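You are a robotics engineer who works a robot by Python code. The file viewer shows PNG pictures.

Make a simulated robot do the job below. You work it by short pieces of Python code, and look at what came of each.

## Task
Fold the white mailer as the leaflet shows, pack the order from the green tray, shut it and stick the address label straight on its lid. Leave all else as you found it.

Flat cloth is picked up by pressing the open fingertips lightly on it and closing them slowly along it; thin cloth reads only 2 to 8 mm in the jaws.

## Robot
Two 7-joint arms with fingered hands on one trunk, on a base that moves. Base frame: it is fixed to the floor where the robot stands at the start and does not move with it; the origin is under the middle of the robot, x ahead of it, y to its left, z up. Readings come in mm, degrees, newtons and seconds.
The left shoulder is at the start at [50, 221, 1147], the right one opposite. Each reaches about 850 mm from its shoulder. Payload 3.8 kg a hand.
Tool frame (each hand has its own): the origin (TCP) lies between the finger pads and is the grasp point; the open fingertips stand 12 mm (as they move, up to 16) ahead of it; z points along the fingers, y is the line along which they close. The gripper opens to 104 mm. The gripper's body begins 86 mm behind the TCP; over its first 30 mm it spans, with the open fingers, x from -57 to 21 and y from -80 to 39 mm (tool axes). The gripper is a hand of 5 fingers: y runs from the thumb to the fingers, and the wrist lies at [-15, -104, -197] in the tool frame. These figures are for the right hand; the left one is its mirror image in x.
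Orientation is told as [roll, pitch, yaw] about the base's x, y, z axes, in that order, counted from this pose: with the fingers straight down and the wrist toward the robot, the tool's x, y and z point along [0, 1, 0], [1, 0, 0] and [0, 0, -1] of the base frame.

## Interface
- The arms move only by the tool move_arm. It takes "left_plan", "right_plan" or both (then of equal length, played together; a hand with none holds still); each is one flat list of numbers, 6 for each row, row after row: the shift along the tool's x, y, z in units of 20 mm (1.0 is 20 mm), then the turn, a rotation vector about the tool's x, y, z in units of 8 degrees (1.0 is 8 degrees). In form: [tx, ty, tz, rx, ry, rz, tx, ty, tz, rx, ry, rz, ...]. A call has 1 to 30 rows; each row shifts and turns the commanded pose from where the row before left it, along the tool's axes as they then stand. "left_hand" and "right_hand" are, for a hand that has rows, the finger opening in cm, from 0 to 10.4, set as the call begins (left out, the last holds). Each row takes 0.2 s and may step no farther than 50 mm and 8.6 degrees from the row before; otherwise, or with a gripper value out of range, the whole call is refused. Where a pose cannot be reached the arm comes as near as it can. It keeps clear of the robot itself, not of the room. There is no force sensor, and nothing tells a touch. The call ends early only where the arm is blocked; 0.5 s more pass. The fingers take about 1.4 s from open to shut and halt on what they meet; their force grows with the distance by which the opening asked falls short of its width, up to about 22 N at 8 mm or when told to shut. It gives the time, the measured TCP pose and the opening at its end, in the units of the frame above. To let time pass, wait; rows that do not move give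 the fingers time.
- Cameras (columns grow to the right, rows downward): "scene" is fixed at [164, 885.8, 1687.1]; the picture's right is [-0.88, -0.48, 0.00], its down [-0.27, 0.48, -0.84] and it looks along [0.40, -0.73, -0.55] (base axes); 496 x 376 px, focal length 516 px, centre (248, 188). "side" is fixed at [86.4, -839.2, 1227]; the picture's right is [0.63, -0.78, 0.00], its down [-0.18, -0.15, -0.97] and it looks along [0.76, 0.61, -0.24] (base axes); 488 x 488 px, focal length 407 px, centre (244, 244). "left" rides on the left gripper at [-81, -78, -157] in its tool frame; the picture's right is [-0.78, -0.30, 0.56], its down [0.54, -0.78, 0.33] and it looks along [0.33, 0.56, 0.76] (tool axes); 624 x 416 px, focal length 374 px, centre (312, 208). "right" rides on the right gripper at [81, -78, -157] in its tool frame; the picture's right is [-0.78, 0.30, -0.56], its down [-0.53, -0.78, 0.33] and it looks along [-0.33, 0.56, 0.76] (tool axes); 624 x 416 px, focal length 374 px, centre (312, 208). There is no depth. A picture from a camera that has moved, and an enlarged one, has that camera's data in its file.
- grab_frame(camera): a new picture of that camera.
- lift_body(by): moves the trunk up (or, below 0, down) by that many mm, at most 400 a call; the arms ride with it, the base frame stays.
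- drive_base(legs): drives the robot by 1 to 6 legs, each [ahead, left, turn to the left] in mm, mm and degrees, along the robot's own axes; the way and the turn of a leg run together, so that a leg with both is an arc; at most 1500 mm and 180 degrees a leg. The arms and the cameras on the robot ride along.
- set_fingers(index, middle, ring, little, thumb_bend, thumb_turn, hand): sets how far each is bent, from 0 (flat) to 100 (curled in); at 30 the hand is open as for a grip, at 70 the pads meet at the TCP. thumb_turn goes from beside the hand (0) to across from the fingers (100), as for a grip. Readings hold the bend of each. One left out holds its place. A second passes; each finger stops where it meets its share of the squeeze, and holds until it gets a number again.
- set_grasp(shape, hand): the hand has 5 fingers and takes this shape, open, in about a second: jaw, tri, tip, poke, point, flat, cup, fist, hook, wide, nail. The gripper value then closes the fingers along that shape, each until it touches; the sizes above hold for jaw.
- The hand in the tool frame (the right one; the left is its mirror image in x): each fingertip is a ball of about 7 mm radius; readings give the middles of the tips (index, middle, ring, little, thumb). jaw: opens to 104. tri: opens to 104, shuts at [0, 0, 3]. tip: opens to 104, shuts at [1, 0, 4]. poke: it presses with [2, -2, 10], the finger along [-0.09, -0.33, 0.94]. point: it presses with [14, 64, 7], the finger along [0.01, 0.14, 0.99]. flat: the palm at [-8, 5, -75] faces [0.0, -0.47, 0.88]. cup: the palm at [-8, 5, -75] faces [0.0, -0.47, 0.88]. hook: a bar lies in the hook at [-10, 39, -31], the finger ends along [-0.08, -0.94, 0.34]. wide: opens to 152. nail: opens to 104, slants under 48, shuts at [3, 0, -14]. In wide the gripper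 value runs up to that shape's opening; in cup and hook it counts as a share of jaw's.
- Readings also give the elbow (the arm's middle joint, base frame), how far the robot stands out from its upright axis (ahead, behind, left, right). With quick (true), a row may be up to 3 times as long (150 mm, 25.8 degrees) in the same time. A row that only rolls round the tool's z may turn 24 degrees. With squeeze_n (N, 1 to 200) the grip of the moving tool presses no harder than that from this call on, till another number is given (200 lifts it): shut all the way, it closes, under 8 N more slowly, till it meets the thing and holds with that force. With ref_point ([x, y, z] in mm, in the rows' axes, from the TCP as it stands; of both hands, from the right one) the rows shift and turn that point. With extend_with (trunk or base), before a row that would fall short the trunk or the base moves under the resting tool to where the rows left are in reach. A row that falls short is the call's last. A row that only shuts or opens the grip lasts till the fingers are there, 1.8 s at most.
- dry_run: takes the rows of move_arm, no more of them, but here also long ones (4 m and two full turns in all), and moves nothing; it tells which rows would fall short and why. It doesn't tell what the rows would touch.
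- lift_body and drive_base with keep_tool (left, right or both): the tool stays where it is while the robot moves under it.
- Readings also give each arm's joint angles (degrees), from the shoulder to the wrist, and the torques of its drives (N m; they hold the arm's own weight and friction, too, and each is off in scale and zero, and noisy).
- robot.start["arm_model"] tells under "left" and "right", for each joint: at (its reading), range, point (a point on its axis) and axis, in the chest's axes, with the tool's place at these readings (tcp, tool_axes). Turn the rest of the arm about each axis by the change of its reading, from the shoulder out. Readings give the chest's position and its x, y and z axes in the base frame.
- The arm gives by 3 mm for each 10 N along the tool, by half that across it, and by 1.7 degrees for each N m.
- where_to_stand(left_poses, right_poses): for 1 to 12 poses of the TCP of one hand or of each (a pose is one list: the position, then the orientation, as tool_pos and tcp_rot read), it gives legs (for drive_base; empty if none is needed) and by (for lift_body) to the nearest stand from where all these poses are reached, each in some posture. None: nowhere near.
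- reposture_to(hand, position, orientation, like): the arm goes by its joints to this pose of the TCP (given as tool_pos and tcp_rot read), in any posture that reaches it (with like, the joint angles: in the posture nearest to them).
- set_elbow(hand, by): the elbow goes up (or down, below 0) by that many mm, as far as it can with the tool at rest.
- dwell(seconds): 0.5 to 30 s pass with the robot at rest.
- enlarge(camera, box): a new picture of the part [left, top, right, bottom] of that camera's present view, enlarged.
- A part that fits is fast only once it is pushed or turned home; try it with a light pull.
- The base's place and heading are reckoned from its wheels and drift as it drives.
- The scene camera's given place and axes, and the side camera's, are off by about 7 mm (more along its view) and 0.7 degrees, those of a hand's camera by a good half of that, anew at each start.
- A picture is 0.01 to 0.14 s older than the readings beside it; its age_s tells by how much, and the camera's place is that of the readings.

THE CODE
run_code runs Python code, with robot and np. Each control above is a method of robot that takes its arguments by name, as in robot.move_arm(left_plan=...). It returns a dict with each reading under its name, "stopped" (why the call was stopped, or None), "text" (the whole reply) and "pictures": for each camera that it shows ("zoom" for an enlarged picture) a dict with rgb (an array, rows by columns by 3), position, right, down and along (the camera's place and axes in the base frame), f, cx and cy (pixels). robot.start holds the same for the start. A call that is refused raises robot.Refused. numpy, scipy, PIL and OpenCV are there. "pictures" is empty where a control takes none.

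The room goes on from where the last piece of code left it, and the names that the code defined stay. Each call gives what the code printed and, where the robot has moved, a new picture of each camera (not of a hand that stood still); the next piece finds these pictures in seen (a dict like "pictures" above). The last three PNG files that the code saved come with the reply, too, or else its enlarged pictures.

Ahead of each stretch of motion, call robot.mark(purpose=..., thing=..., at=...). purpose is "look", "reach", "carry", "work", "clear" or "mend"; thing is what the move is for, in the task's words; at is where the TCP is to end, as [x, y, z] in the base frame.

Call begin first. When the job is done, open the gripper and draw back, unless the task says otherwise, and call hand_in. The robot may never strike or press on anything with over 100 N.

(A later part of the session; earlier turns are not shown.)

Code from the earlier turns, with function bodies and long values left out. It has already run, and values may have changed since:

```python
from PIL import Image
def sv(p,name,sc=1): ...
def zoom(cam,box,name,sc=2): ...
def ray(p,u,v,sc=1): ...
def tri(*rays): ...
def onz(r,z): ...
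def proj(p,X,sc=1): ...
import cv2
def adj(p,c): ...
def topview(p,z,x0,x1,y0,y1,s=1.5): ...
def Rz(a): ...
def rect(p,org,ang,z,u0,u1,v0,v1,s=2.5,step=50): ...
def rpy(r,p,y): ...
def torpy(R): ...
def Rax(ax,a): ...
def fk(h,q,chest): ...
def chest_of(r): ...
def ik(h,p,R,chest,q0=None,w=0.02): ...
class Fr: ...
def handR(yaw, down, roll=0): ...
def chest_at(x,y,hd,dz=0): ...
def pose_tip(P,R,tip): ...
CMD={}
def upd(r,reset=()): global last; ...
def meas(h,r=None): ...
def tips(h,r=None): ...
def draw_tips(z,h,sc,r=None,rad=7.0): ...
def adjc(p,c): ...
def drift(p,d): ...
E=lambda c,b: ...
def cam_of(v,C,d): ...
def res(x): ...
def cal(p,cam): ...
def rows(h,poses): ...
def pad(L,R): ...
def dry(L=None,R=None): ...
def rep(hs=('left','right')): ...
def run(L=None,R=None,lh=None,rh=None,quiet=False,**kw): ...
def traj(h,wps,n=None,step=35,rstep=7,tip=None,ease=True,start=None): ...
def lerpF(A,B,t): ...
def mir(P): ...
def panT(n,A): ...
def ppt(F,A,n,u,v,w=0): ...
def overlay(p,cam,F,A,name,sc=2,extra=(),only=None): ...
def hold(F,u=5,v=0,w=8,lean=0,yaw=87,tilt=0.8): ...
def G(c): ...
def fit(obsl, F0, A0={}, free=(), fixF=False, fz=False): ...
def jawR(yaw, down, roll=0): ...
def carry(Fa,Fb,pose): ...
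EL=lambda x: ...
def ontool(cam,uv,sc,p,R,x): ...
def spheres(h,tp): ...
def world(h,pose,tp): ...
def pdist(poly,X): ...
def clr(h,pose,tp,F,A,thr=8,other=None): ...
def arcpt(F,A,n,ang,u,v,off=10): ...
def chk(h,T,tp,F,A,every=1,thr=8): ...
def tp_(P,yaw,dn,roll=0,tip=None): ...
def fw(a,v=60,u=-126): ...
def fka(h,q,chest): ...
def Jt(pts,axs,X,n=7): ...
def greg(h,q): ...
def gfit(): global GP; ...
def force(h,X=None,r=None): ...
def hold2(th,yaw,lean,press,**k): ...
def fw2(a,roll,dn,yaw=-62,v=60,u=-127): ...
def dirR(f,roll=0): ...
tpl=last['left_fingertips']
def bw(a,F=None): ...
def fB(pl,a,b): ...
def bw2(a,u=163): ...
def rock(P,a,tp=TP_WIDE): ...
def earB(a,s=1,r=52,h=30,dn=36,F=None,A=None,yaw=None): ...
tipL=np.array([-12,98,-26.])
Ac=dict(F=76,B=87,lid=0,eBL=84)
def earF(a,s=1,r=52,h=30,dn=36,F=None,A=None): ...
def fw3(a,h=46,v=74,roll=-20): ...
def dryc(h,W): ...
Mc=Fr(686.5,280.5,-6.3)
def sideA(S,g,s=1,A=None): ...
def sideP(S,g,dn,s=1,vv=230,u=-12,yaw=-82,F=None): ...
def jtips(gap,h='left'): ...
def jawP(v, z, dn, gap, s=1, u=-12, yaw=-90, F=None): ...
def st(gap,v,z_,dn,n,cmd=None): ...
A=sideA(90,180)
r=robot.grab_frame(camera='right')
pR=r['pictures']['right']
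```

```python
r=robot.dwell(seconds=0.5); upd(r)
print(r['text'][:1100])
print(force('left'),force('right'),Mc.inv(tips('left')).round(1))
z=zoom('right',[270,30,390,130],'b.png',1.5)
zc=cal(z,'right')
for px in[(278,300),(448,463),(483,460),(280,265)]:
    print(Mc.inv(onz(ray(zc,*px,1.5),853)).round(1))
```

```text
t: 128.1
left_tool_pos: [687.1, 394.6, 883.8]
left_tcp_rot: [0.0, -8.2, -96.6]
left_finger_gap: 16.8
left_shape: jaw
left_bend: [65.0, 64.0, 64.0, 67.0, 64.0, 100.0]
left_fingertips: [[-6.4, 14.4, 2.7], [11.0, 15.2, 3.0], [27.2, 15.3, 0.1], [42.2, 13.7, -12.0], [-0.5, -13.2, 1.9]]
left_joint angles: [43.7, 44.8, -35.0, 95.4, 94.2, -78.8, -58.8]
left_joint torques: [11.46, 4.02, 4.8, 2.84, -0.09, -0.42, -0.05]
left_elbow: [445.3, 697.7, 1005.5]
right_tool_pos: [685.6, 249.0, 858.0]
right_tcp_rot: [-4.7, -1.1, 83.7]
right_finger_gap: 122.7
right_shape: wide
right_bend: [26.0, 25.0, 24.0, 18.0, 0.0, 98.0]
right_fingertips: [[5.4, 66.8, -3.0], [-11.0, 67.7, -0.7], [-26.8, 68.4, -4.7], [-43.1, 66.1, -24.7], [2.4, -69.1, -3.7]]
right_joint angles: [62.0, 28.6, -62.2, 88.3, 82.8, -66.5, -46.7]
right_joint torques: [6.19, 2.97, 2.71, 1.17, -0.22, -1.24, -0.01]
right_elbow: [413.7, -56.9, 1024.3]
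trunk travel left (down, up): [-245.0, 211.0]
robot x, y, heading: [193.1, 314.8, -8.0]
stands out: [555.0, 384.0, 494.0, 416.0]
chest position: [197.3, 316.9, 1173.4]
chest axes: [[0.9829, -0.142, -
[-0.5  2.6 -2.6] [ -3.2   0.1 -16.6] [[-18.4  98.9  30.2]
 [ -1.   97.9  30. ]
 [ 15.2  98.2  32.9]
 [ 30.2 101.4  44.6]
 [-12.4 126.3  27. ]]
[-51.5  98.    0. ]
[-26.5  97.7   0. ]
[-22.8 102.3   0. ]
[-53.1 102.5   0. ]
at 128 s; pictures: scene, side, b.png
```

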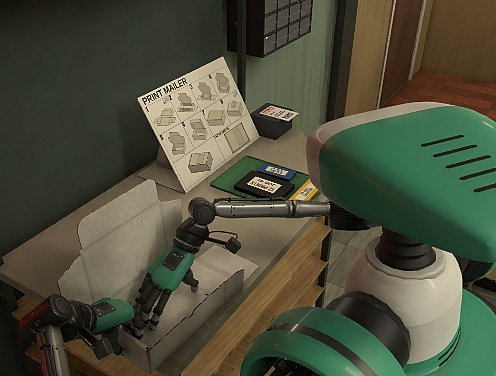

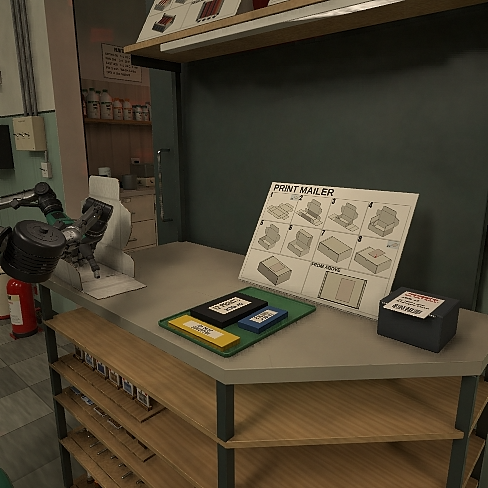

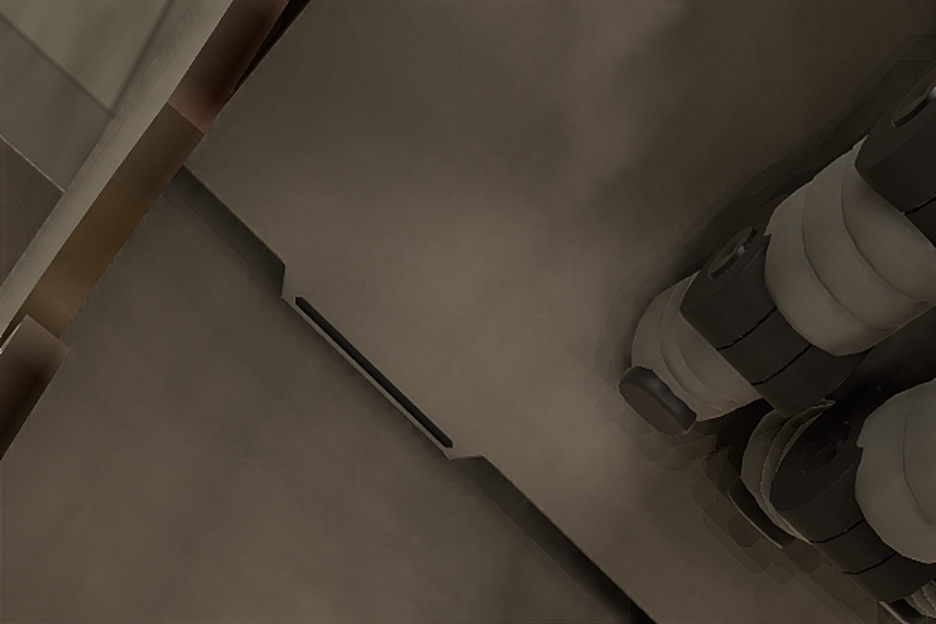

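```python
p,R=CMD['left']
w=(p+np.array([0,0,2.0]),jawR(Mc.ang-90,74))
run(L=traj('left',[w],n=4,ease=False))
print(force('left'),force('right'),Mc.inv(tips('left')).round(1))
z=zoom('right',[270,10,420,130],'b.png',1.5)
z2=zoom('scene',[90,290,200,376],'c.png',2)
```

```text
t 129.2 chest [197.6, 317.5, 1173.4]
left pos [687.  396.3 883.7] rpy [  0.1 -15.5 -96.5] err [-0.1  0.8 -0. ] [ 0.5 -0.2 -0.2] gap 15.0 
   q [39.6, 44.9, -31.0, 93.5, 100.3, -76.9, -64.6] tq [14.25, 1.75, 5.67, 4.66, 1.12, 0.47, 0.01] elb [434.3, 702.6, 1000.3] 
   tips [[-5.5, 11.8, 2.9], [11.4, 12.8, 2.3], [27.1, 15.1, -0.8], [42.7, 15.6, -11.8], [0.2, -10.9, 0.8]]
[ 0.2 -2.1  2. ] [ -1.9   1.2 -16.6] [[-17.7 103.   31. ]
 [ -0.9 102.2  31.9]
 [ 14.8 100.7  35.6]
 [ 30.4 103.1  46.3]
 [-12.  125.4  27. ]]
at 130 s; pictures: scene, left, side, b.png, c.png
```

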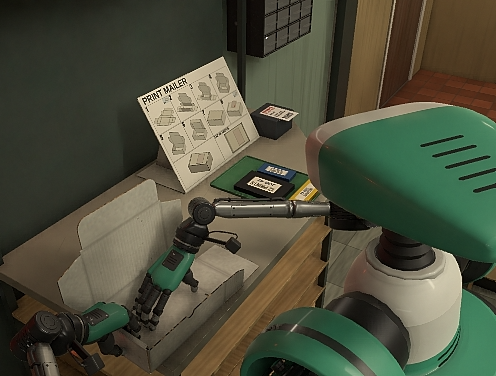

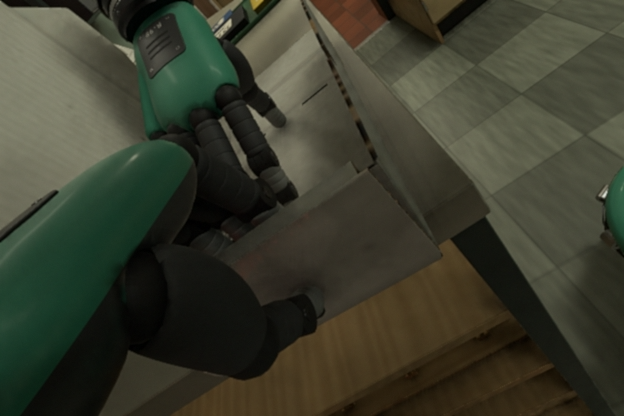

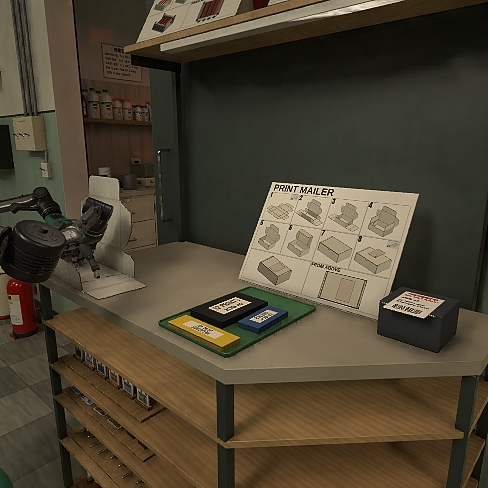

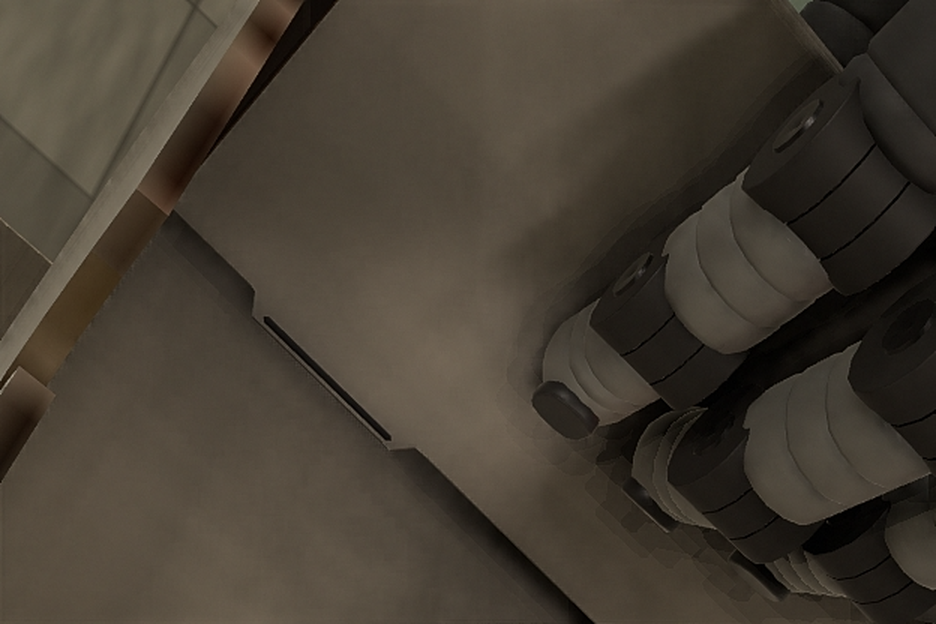

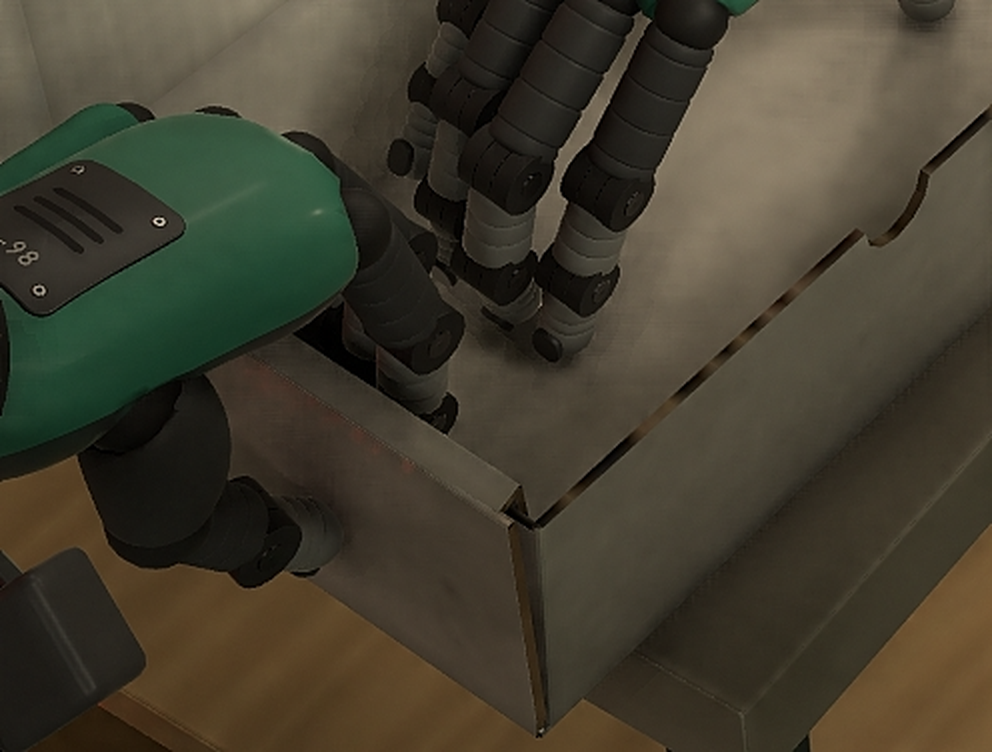

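```python
z=zoom('right',[285,45,365,110],'b.png',1.5)
zc=cal(z,'right')
def mark_pts(zp,cam,pts,name,sc=1.5,lines=()):
    q=cal(zp,cam); im=np.array(Image.fromarray(zp['rgb']).resize((int(zp['rgb'].shape[1]*sc),int(zp['rgb'].shape[0]*sc)),Image.LANCZOS))
    im=np.clip(im.astype(float)*1.6,0,255).astype(np.uint8)
    for a,b,col in lines:
        cv2.polylines(im,[np.clip(proj(q,np.linspace(a,b,8),sc),-9000,9000).astype(np.int32)],False,col,1,cv2.LINE_AA)
    for X in pts: cv2.circle(im,tuple(int(a) for a in proj(q,X,sc)),4,(0,255,0),1)
    Image.fromarray(im).save(name)
mark_pts(z,'right',[],'b.png',lines=[(Mc.p(-70,v,0),Mc.p(-55,v,0),c) for v,c in((100,(255,0,0)),(105,(0,255,0)),(107.5,(0,255,255)),(111.5,(0,255,255)))])
```

```text
at 130 s; pictures: b.png
```

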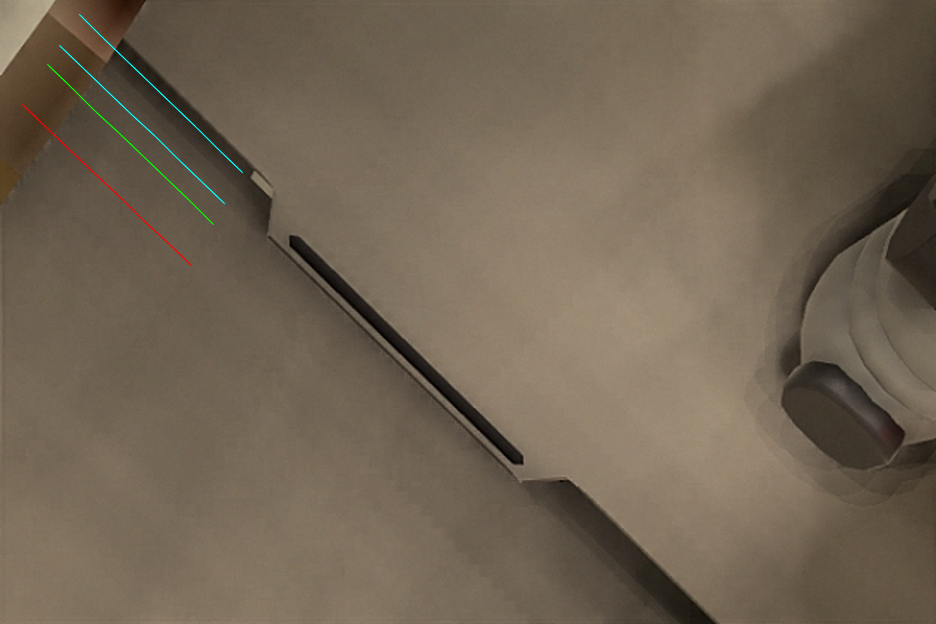

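```python
p,R=CMD['left']
w=(p+np.array([0,0,-2.0]),jawR(Mc.ang-90,85))
run(L=traj('left',[w],n=5,ease=False))
print(force('left'),force('right'),Mc.inv(tips('left')).round(1))
z=zoom('right',[285,45,365,110],'b.png',1.5)
mark_pts(z,'right',[],'b.png',lines=[(Mc.p(-70,v,0),Mc.p(-55,v,0),c) for v,c in((100,(255,0,0)),(105,(0,255,0)),(107.5,(0,255,255)),(111.5,(0,255,255)))])
z2=zoom('scene',[125,325,185,376],'c.png',2)
```

```text
t 131.2 chest [197.3, 317.2, 1173.4]
left pos [687.2 396.4 884.1] rpy [  0.2  -4.7 -96.3] err [0.1 0.9 2.4] [ 0.3 -0.2  0. ] gap 7.4 
   q [45.1, 44.7, -36.3, 96.4, 91.3, -79.8, -56.3] tq [13.16, 0.89, 4.81, 4.29, 0.92, 0.37, -0.1] elb [451.1, 699.2, 1013.1] 
   tips [[-5.7, 9.2, 3.0], [10.2, 8.9, 3.8], [26.4, 12.0, -0.9], [43.1, 11.1, -12.7], [-0.4, -10.3, 2.1]]
[-0.3 -3.  -0.7] [ -1.3   2.6 -17.2] [[-17.7 105.9  28.8]
 [ -1.8 106.1  28.1]
 [ 14.4 103.4  33.1]
 [ 31.  105.3  44.8]
 [-12.4 125.4  28.2]]
at 131 s; pictures: scene, left, side, b.png, c.png
```

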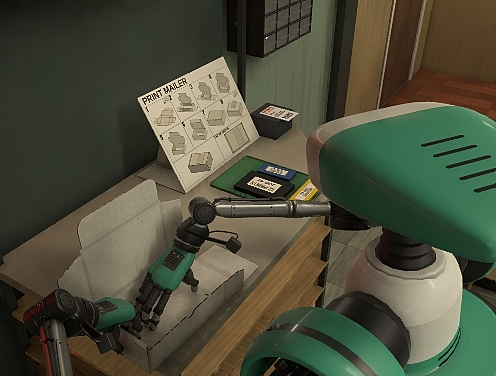

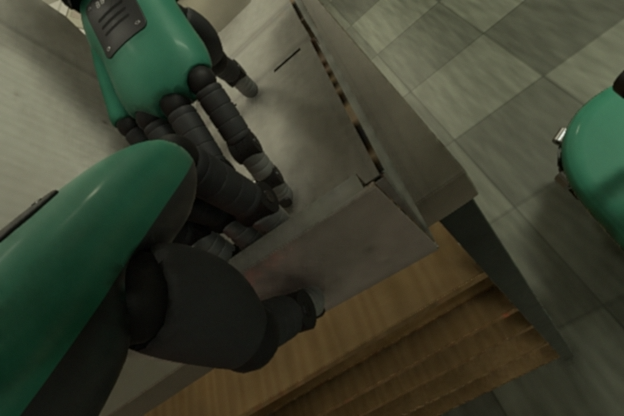

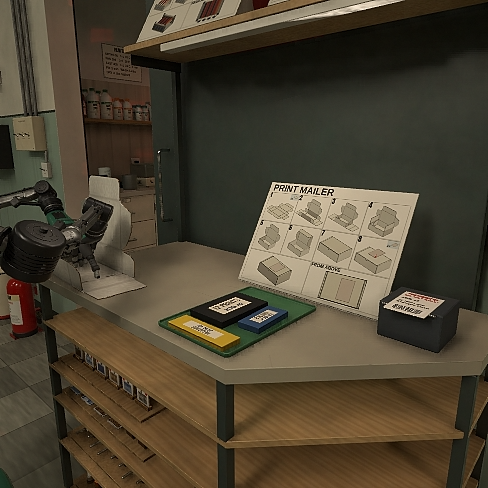

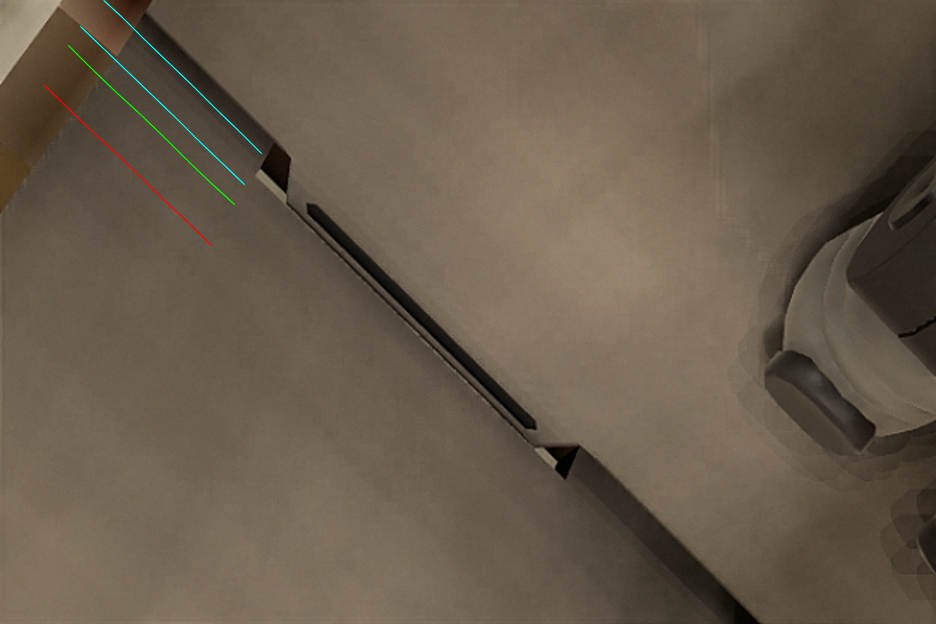

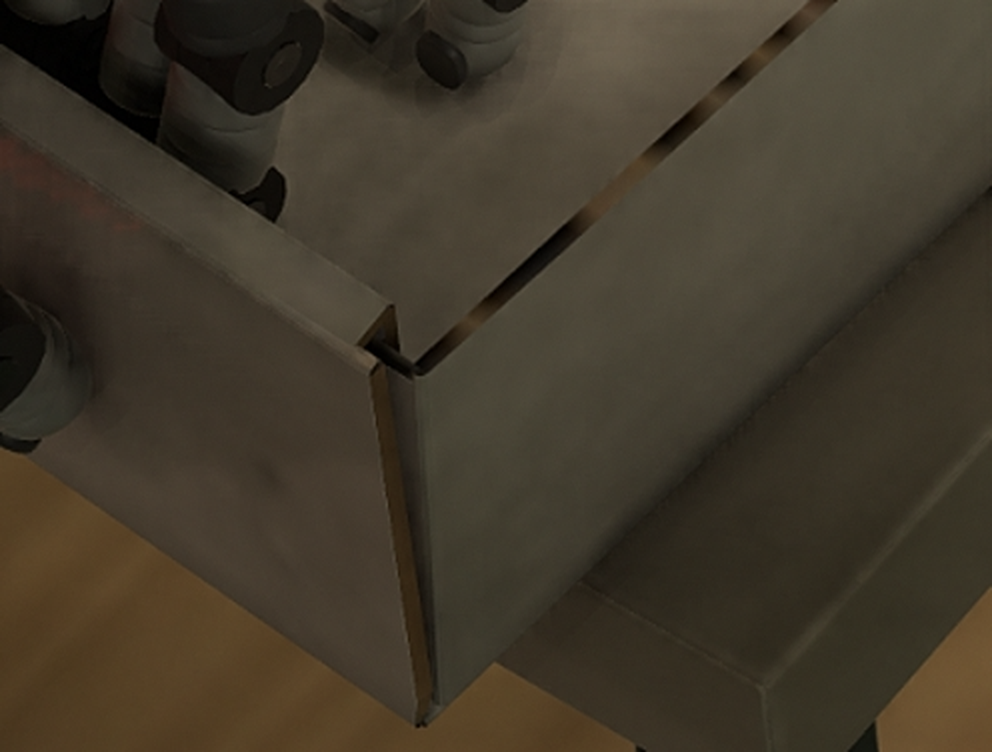

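```python
p,R=CMD['left']
w=(p+np.array([0,0,-4.0])+Mc.R@np.array([0,1.0,0]),jawR(Mc.ang-90,89))
run(L=traj('left',[w],n=3,ease=False))
print(force('left'),force('right'),Mc.inv(tips('left')).round(1))
z=zoom('right',[285,45,365,110],'b.png',1.5)
mark_pts(z,'right',[],'b.png',lines=[(Mc.p(-70,v,0),Mc.p(-55,v,0),c) for v,c in((100,(255,0,0)),(105,(0,255,0)),(107.5,(0,255,255)),(111.5,(0,255,255)))])
z2=zoom('scene',[125,325,185,376],'c.png',2)
```

```text
t 132.3 chest [196.8, 317.2, 1173.5]
left pos [687.4 396.3 883.4] rpy [  0.4  -1.1 -96.5] err [ 0.2 -0.2  5.7] [-0.1 -0.4 -0.2] gap 7.1 
   q [47.1, 44.1, -38.3, 96.8, 88.3, -81.3, -54.1] tq [10.29, 1.47, 3.02, 2.16, -0.25, -0.33, -0.13] elb [454.4, 692.2, 1013.3] 
   tips [[-6.9, 8.6, 2.4], [10.2, 8.9, 3.8], [26.6, 11.3, -0.9], [43.5, 10.3, -13.0], [-0.4, -10.3, 2.1]]
[-0.2 -0.4 -7.6] [ -2.9  -0.4 -15.1] [[-18.7 106.6  28.1]
 [ -1.6 106.2  26.8]
 [ 14.7 103.8  31.7]
 [ 31.6 105.   43.9]
 [-12.2 125.5  28.1]]
at 132 s; pictures: scene, left, side, b.png, c.png
```

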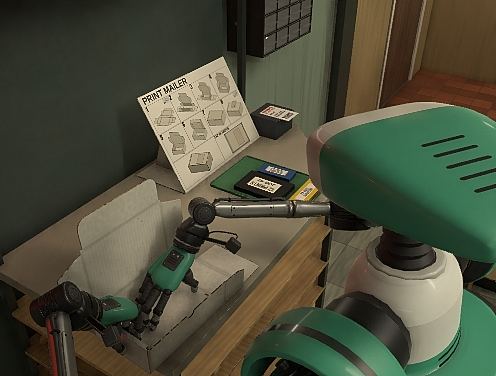

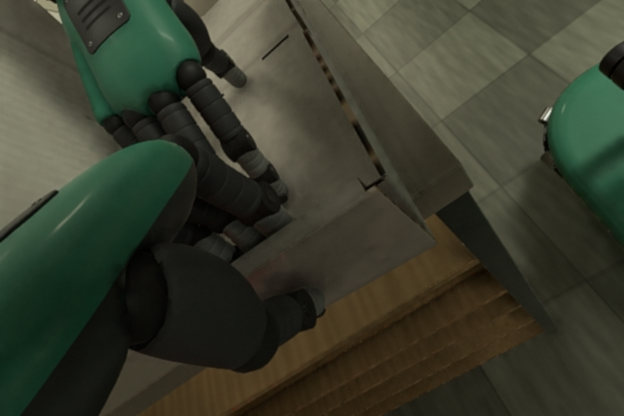

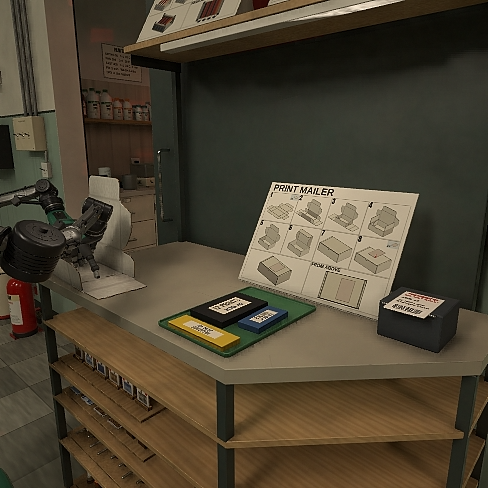

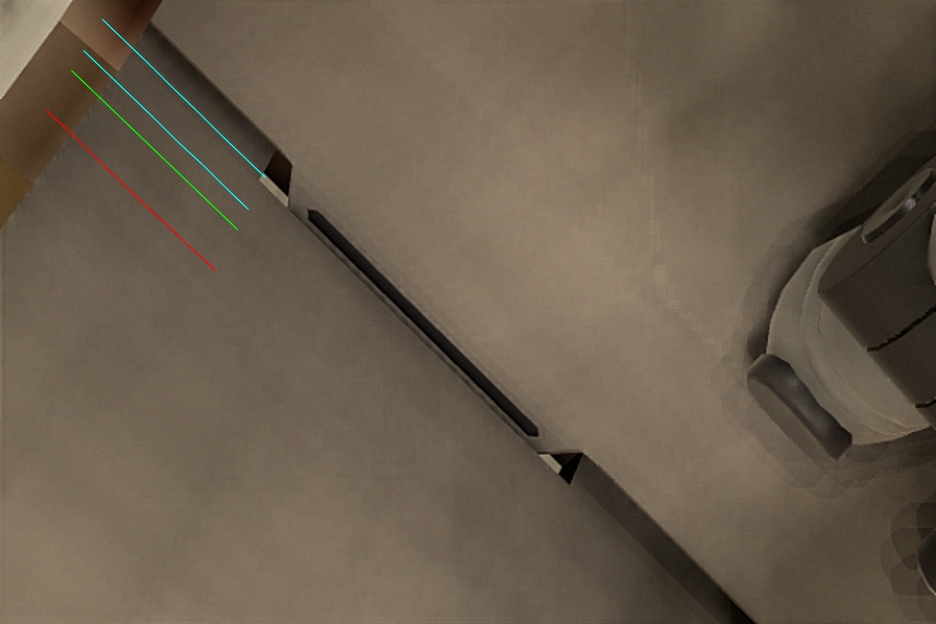

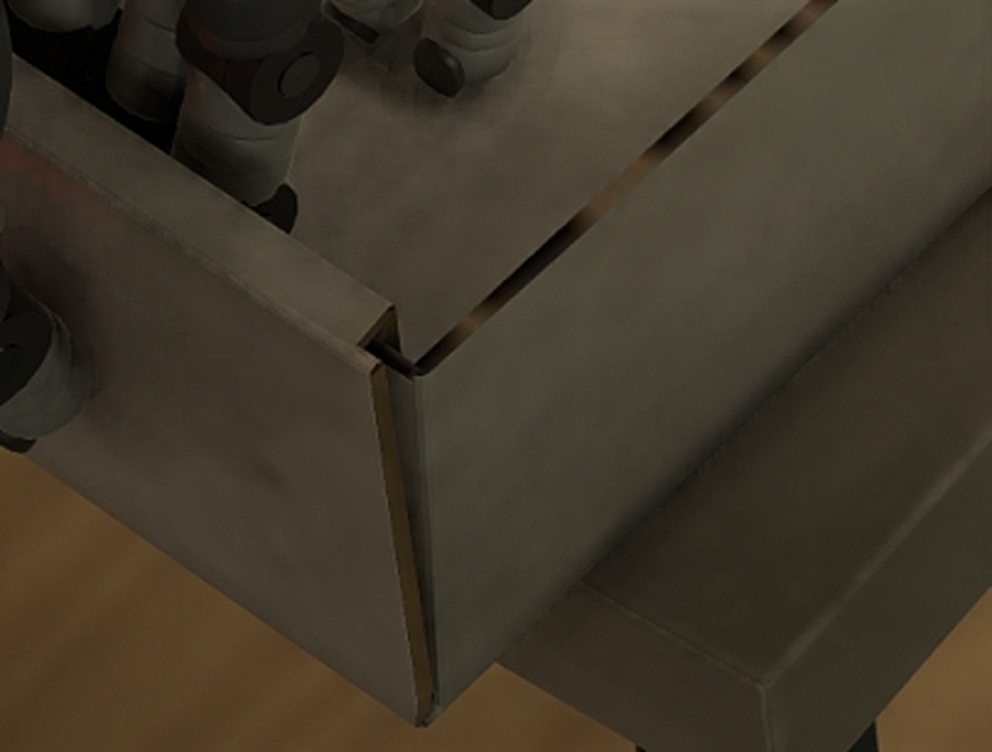

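```python
p,R=CMD['left']
w=(p+np.array([0,0,-9.0]),jawR(Mc.ang-90,90))
run(L=traj('left',[w],n=3,ease=False))
print(force('left'),force('right'),Mc.inv(tips('left')).round(1))
def slotpic():
    z=zoom('right',[285,45,365,110],'b.png',1.5)
    mark_pts(z,'right',[],'b.png')
slotpic()
z2=zoom('scene',[125,325,185,376],'c.png',2)
```

```text
t 133.3 chest [194.0, 316.4, 1172.6]
left pos [688.5 394.1 882. ] rpy [  0.5  -0.5 -96.4] err [ 1.3 -2.4 13.3] [-0.6 -0.4 -0.1] gap 7.9 
   q [47.3, 43.9, -38.7, 96.6, 87.6, -81.3, -54.0] tq [4.19, 0.65, -0.93, 0.23, -1.08, -0.49, -0.22] elb [456.5, 692.1, 1013.1] 
   tips [[-6.4, 7.8, 2.6], [10.2, 8.9, 3.8], [26.6, 11.3, -0.9], [42.1, 10.2, -13.1], [-0.8, -9.9, 2.6]]
[  0.4  -3.4 -20.4] [ -3.6   0.6 -15.7] [[-16.9 105.3  26.4]
 [ -0.3 104.2  25.4]
 [ 16.1 101.8  30.2]
 [ 31.5 103.   42.6]
 [-11.2 123.   26.3]]
at 133 s; pictures: scene, side, b.png, c.png
```

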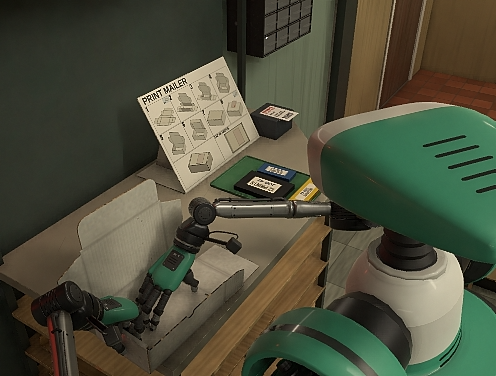

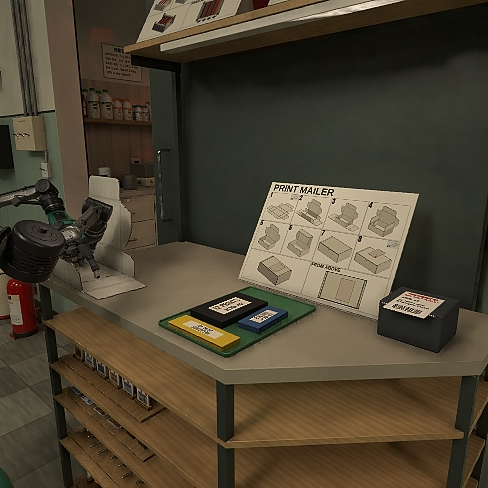

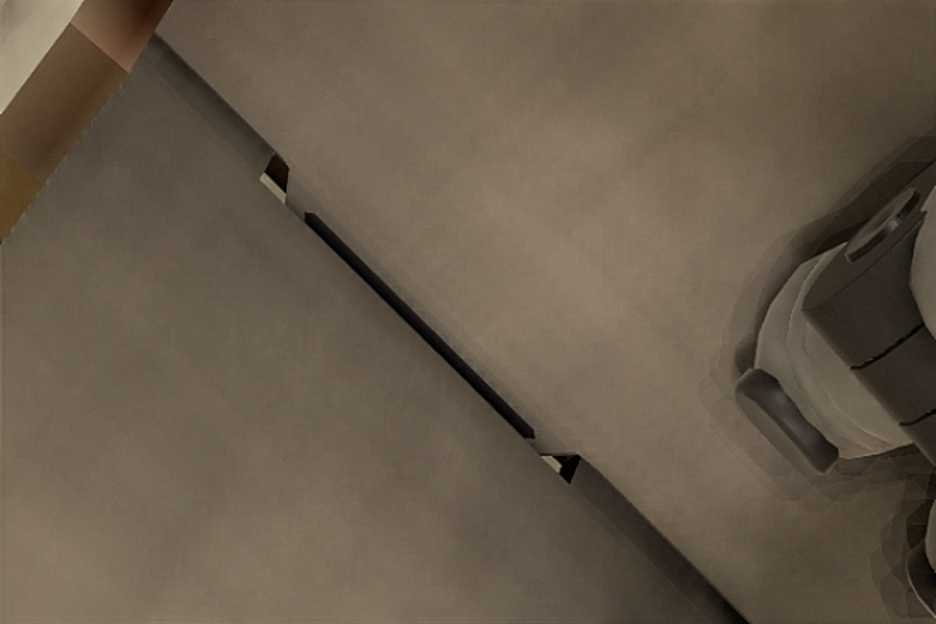

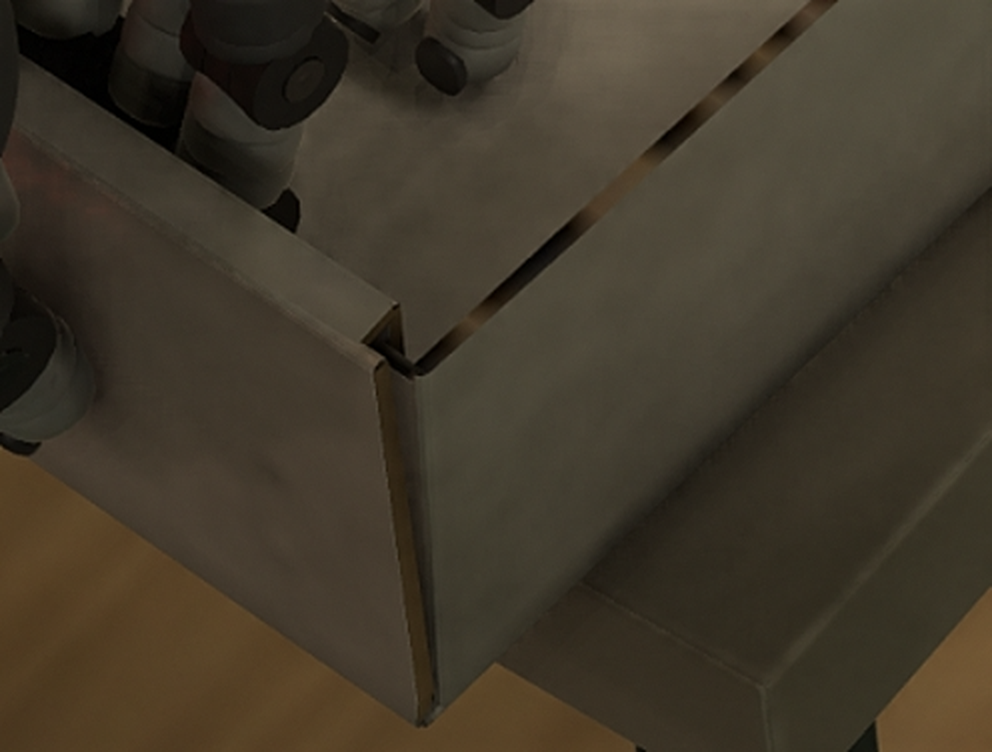

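```python
p,R=CMD['left']
w=(p+np.array([0,0,-8.0])+Mc.R@np.array([-1,3.0,0]),jawR(Mc.ang-90,93))
run(L=traj('left',[w],n=3,ease=False))
print(force('left'),force('right'),Mc.inv(tips('left')).round(1))
slotpic()
z2=zoom('scene',[105,305,185,376],'c.png',2)
```

```text
t 134.5 chest [194.1, 315.8, 1172.5]
left pos [688.6 396.1 878.1] rpy [  0.8   2.3 -96.3] err [ 2.  -3.5 17.4] [-0.8 -0.7 -0. ] gap 8.7 
   q [48.4, 43.5, -40.2, 97.0, 85.0, -82.1, -52.4] tq [0.09, 3.12, -3.93, -2.31, -2.22, -1.39, -0.41] elb [459.7, 689.7, 1014.3] 
   tips [[-7.4, 8.7, 2.3], [10.2, 8.9, 3.8], [26.6, 11.3, -0.9], [42.1, 10.2, -13.1], [0.0, -9.0, 0.2]]
[  0.9   0.2 -30. ] [ -4.8  -0.3 -14.6] [[-18.  106.5  22.3]
 [ -0.3 106.4  21.1]
 [ 16.  103.8  25.9]
 [ 31.3 104.4  38.4]
 [-10.6 124.1  25.3]]
at 134 s; pictures: scene, left, side, b.png, c.png
```

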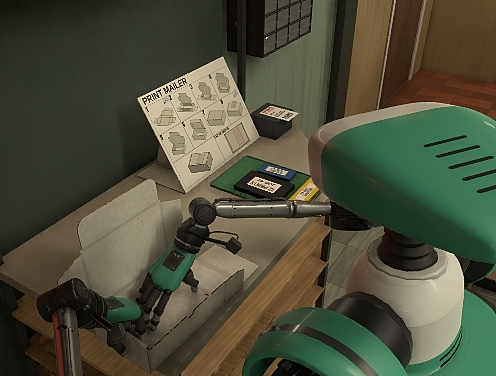

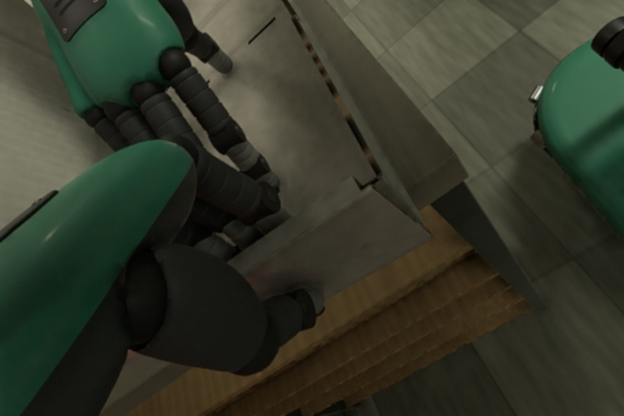

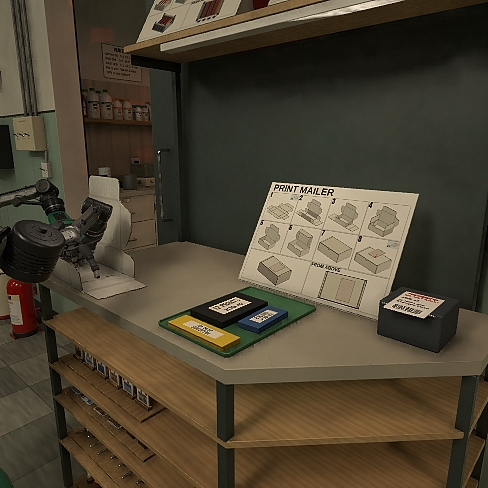

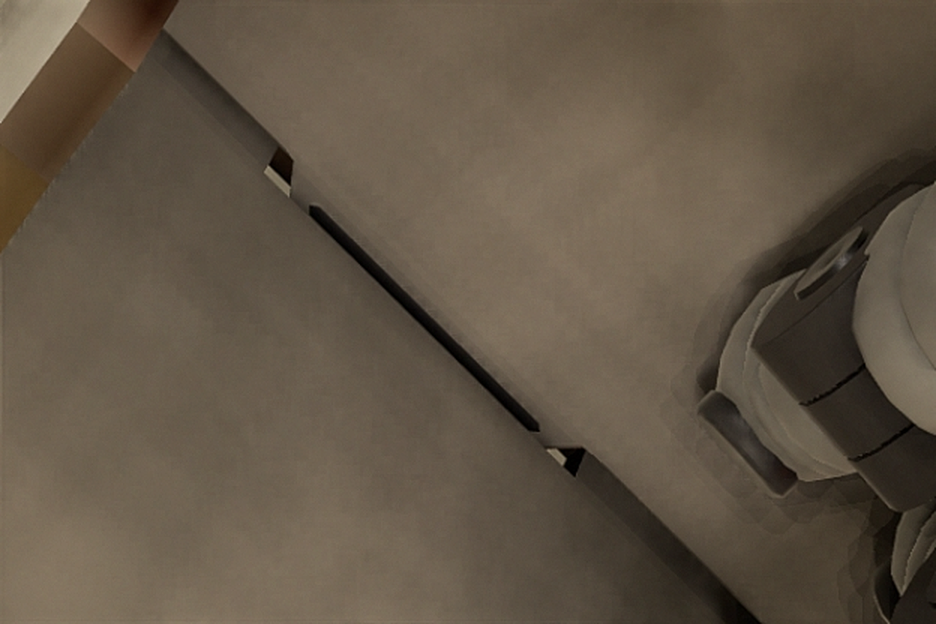

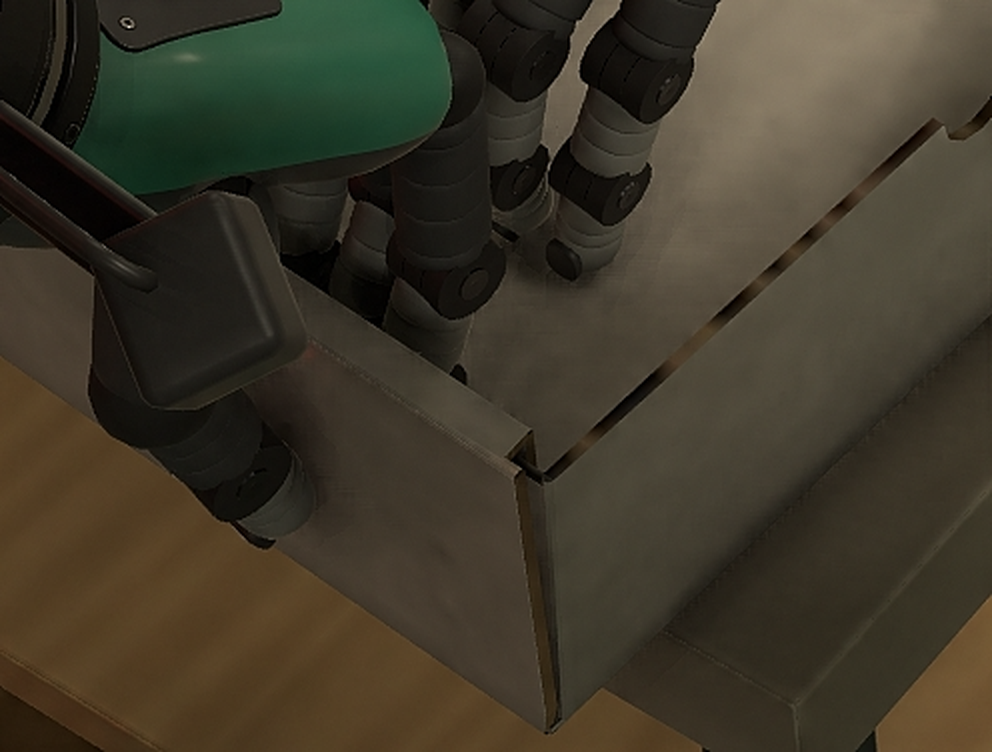

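```python
w=(Mc.p(-12,115.5,24.5),jawR(Mc.ang-90,86))
print(Mc.inv(CMD['left'][0]),Mc.inv(meas('left')[0]))
w1=(w[0]-[0,0,5],w[1])
run(L=traj('left',[w1],n=2,ease=False),quiet=True)
print(force('left'))
run(L=traj('left',[(w[0]+[0,0,2],w[1])],n=2,ease=False),lh=2.4)
print(force('left'),force('right'),Mc.inv(tips('left')).round(1))
slotpic()
z2=zoom('scene',[105,305,185,376],'c.png',2)
```

```text
[-13.  118.4   7.7] [-10.6 115.1  25.1]
[-0.3 -2.  -7.5]
t 136.3 chest [196.3, 315.8, 1173.4]
left pos [687.8 397.4 880.9] rpy [ -0.3  -4.  -96.3] err [0.6 0.8 1.4] [ 0.   0.3 -0. ] gap 19.1 
   q [45.9, 44.9, -37.6, 96.0, 91.2, -79.7, -56.1] tq [13.6, 2.4, 5.69, 3.54, 0.52, 0.09, -0.13] elb [452.6, 697.0, 1012.2] 
   tips [[-6.6, 15.3, 4.9], [10.7, 15.9, 4.6], [27.1, 16.9, 0.4], [41.8, 18.6, -12.6], [0.6, -14.4, 1.5]]
[0.2 0.3 0.3] [ -2.7   0.4 -16. ] [[-18.2 100.7  24.1]
 [ -0.9 100.2  24.4]
 [ 15.6  99.4  28.5]
 [ 30.3  98.6  41.5]
 [-10.9 130.6  25.4]]
at 136 s; pictures: scene, left, side, b.png, c.png
```

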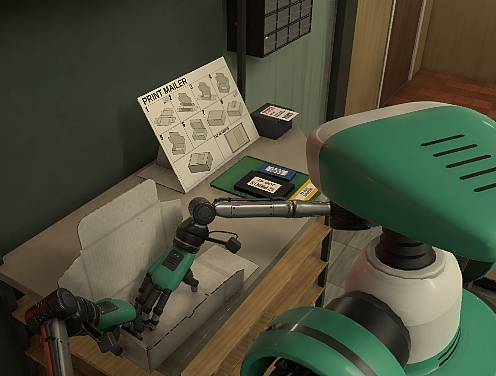

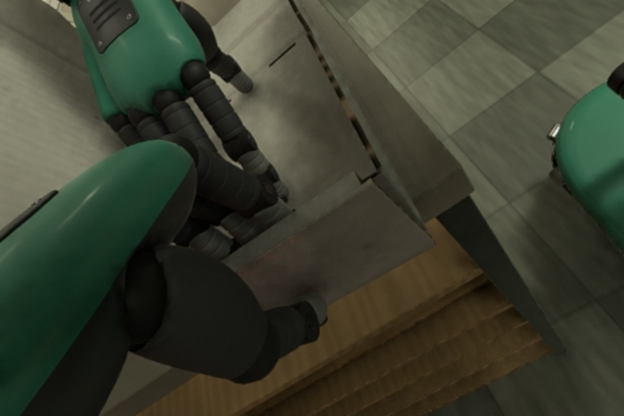

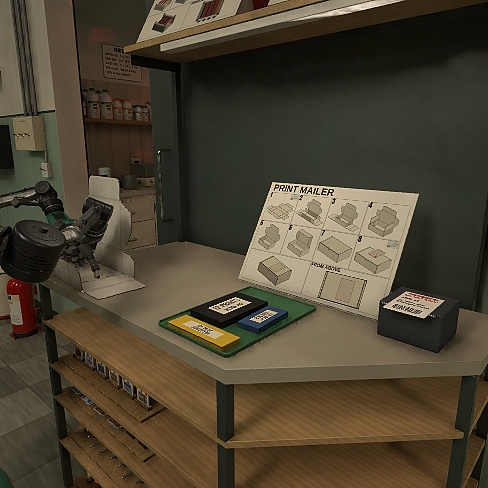

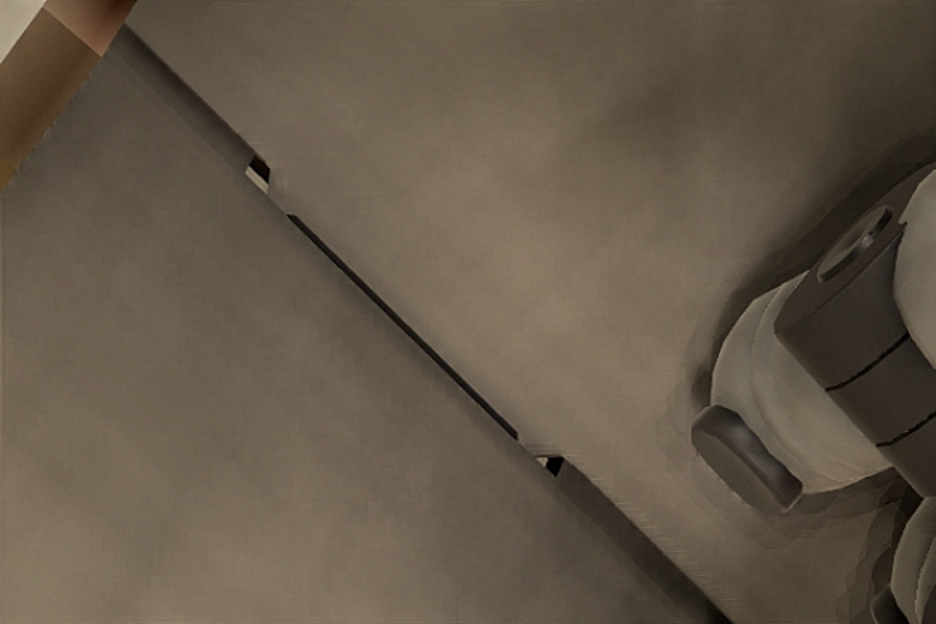

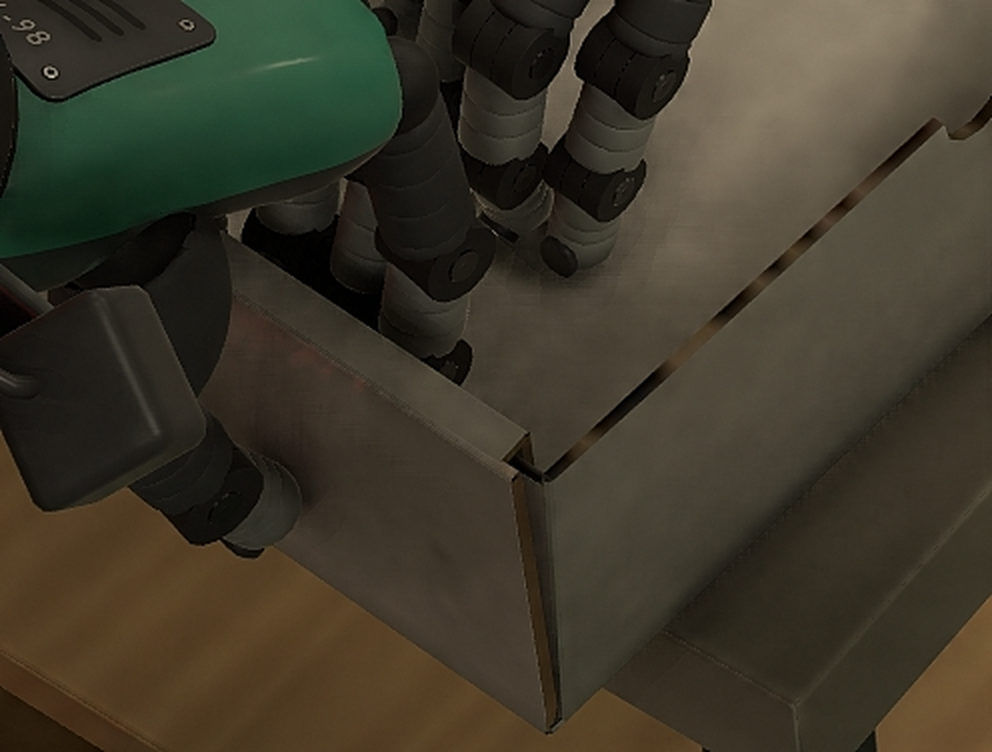

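```python
Ac=dict(Ac,F=86,B=88,eBL=90,eFL=90,SL=90,stL=85,IL=95)
def FE(y): return 592-0.05*(381-y)
def show(F):
    for nm,uv in dict(flapcorner=(-70,-245),FR=(-77,-116),FL=(-77,119),BL=(76,119),ctr=(0,0)).items():
        P=F.p(*uv,0); print(nm,P[:2].round(0),'front in',round(P[0]-FE(P[1])),'left in',round(EL(P[0])-P[1]))
Mn=Fr(669,252,-12.5); show(Mn)
tpr=(np.array(tpl)*[-1,1,1]).tolist(); tipR=tipL*[-1,1,1]
ch=chest_of(last)
def ikseq(h,W,q=None,names=None):
    q=q or last[h+'_joint angles']
    for i,w in enumerate(W):
        q,e,pts=ik(h,*w,ch,q); print(names[i] if names else i,w[0].round(0),q.round(0),'err',round(e,1),'sw',round(np.linalg.norm(pts[5]-pts[1])))
W=[earB(a,-1,F=Mn) for a in(-15,0,60,100,140)]+[earF(a,-1,F=Mn) for a in(-20,0,60,100,140)]
ikseq('right',W)
```

```text
flapcorner [548.  28.] front in -27 left in 355
FR [569. 155.] front in -12 left in 227
FL [620. 385.] front in 27 left in -5
BL [769. 352.] front in 178 left in 20
ctr [669. 252.] front in 83 left in 125
0 [726. -28. 870.] [ 70.  39. -56.  59.  93. -86. -77.] err 0.0 sw 569
1 [713. -29. 870.] [ 68.  43. -55.  64.  93. -86. -75.] err 0.0 sw 557
2 [650.   1. 872.] [ 59.  57. -54.  92.  94. -76. -54.] err 0.0 sw 476
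3 [639.  38. 873.] [ 58.  57. -55.  99.  90. -72. -44.] err 0.0 sw 449
4 [654.  70. 872.] [ 59.  52. -56.  98.  86. -72. -37.] err 0.0 sw 451
5 [483.  31. 869.] [ 53.  93. -66. 135.  89. -48. -23.] err 0.0 sw 293
6 [498.  21. 870.] [ 54.  91. -65. 132.  91. -49. -26.] err 0.0 sw 310
7 [557.  24. 874.] [ 58.  78. -63. 120.  92. -58. -30.] err 0.0 sw 364
8 [589.  49. 874.] [ 61.  68. -64. 113.  92. -64. -35.] err 0.0 sw 393
9 [596.  82. 874.] [ 63.  62. -65. 111.  91. -67. -38.] err 0.0 sw 402
at 136 s; pictures: none, as the robot has not moved
```

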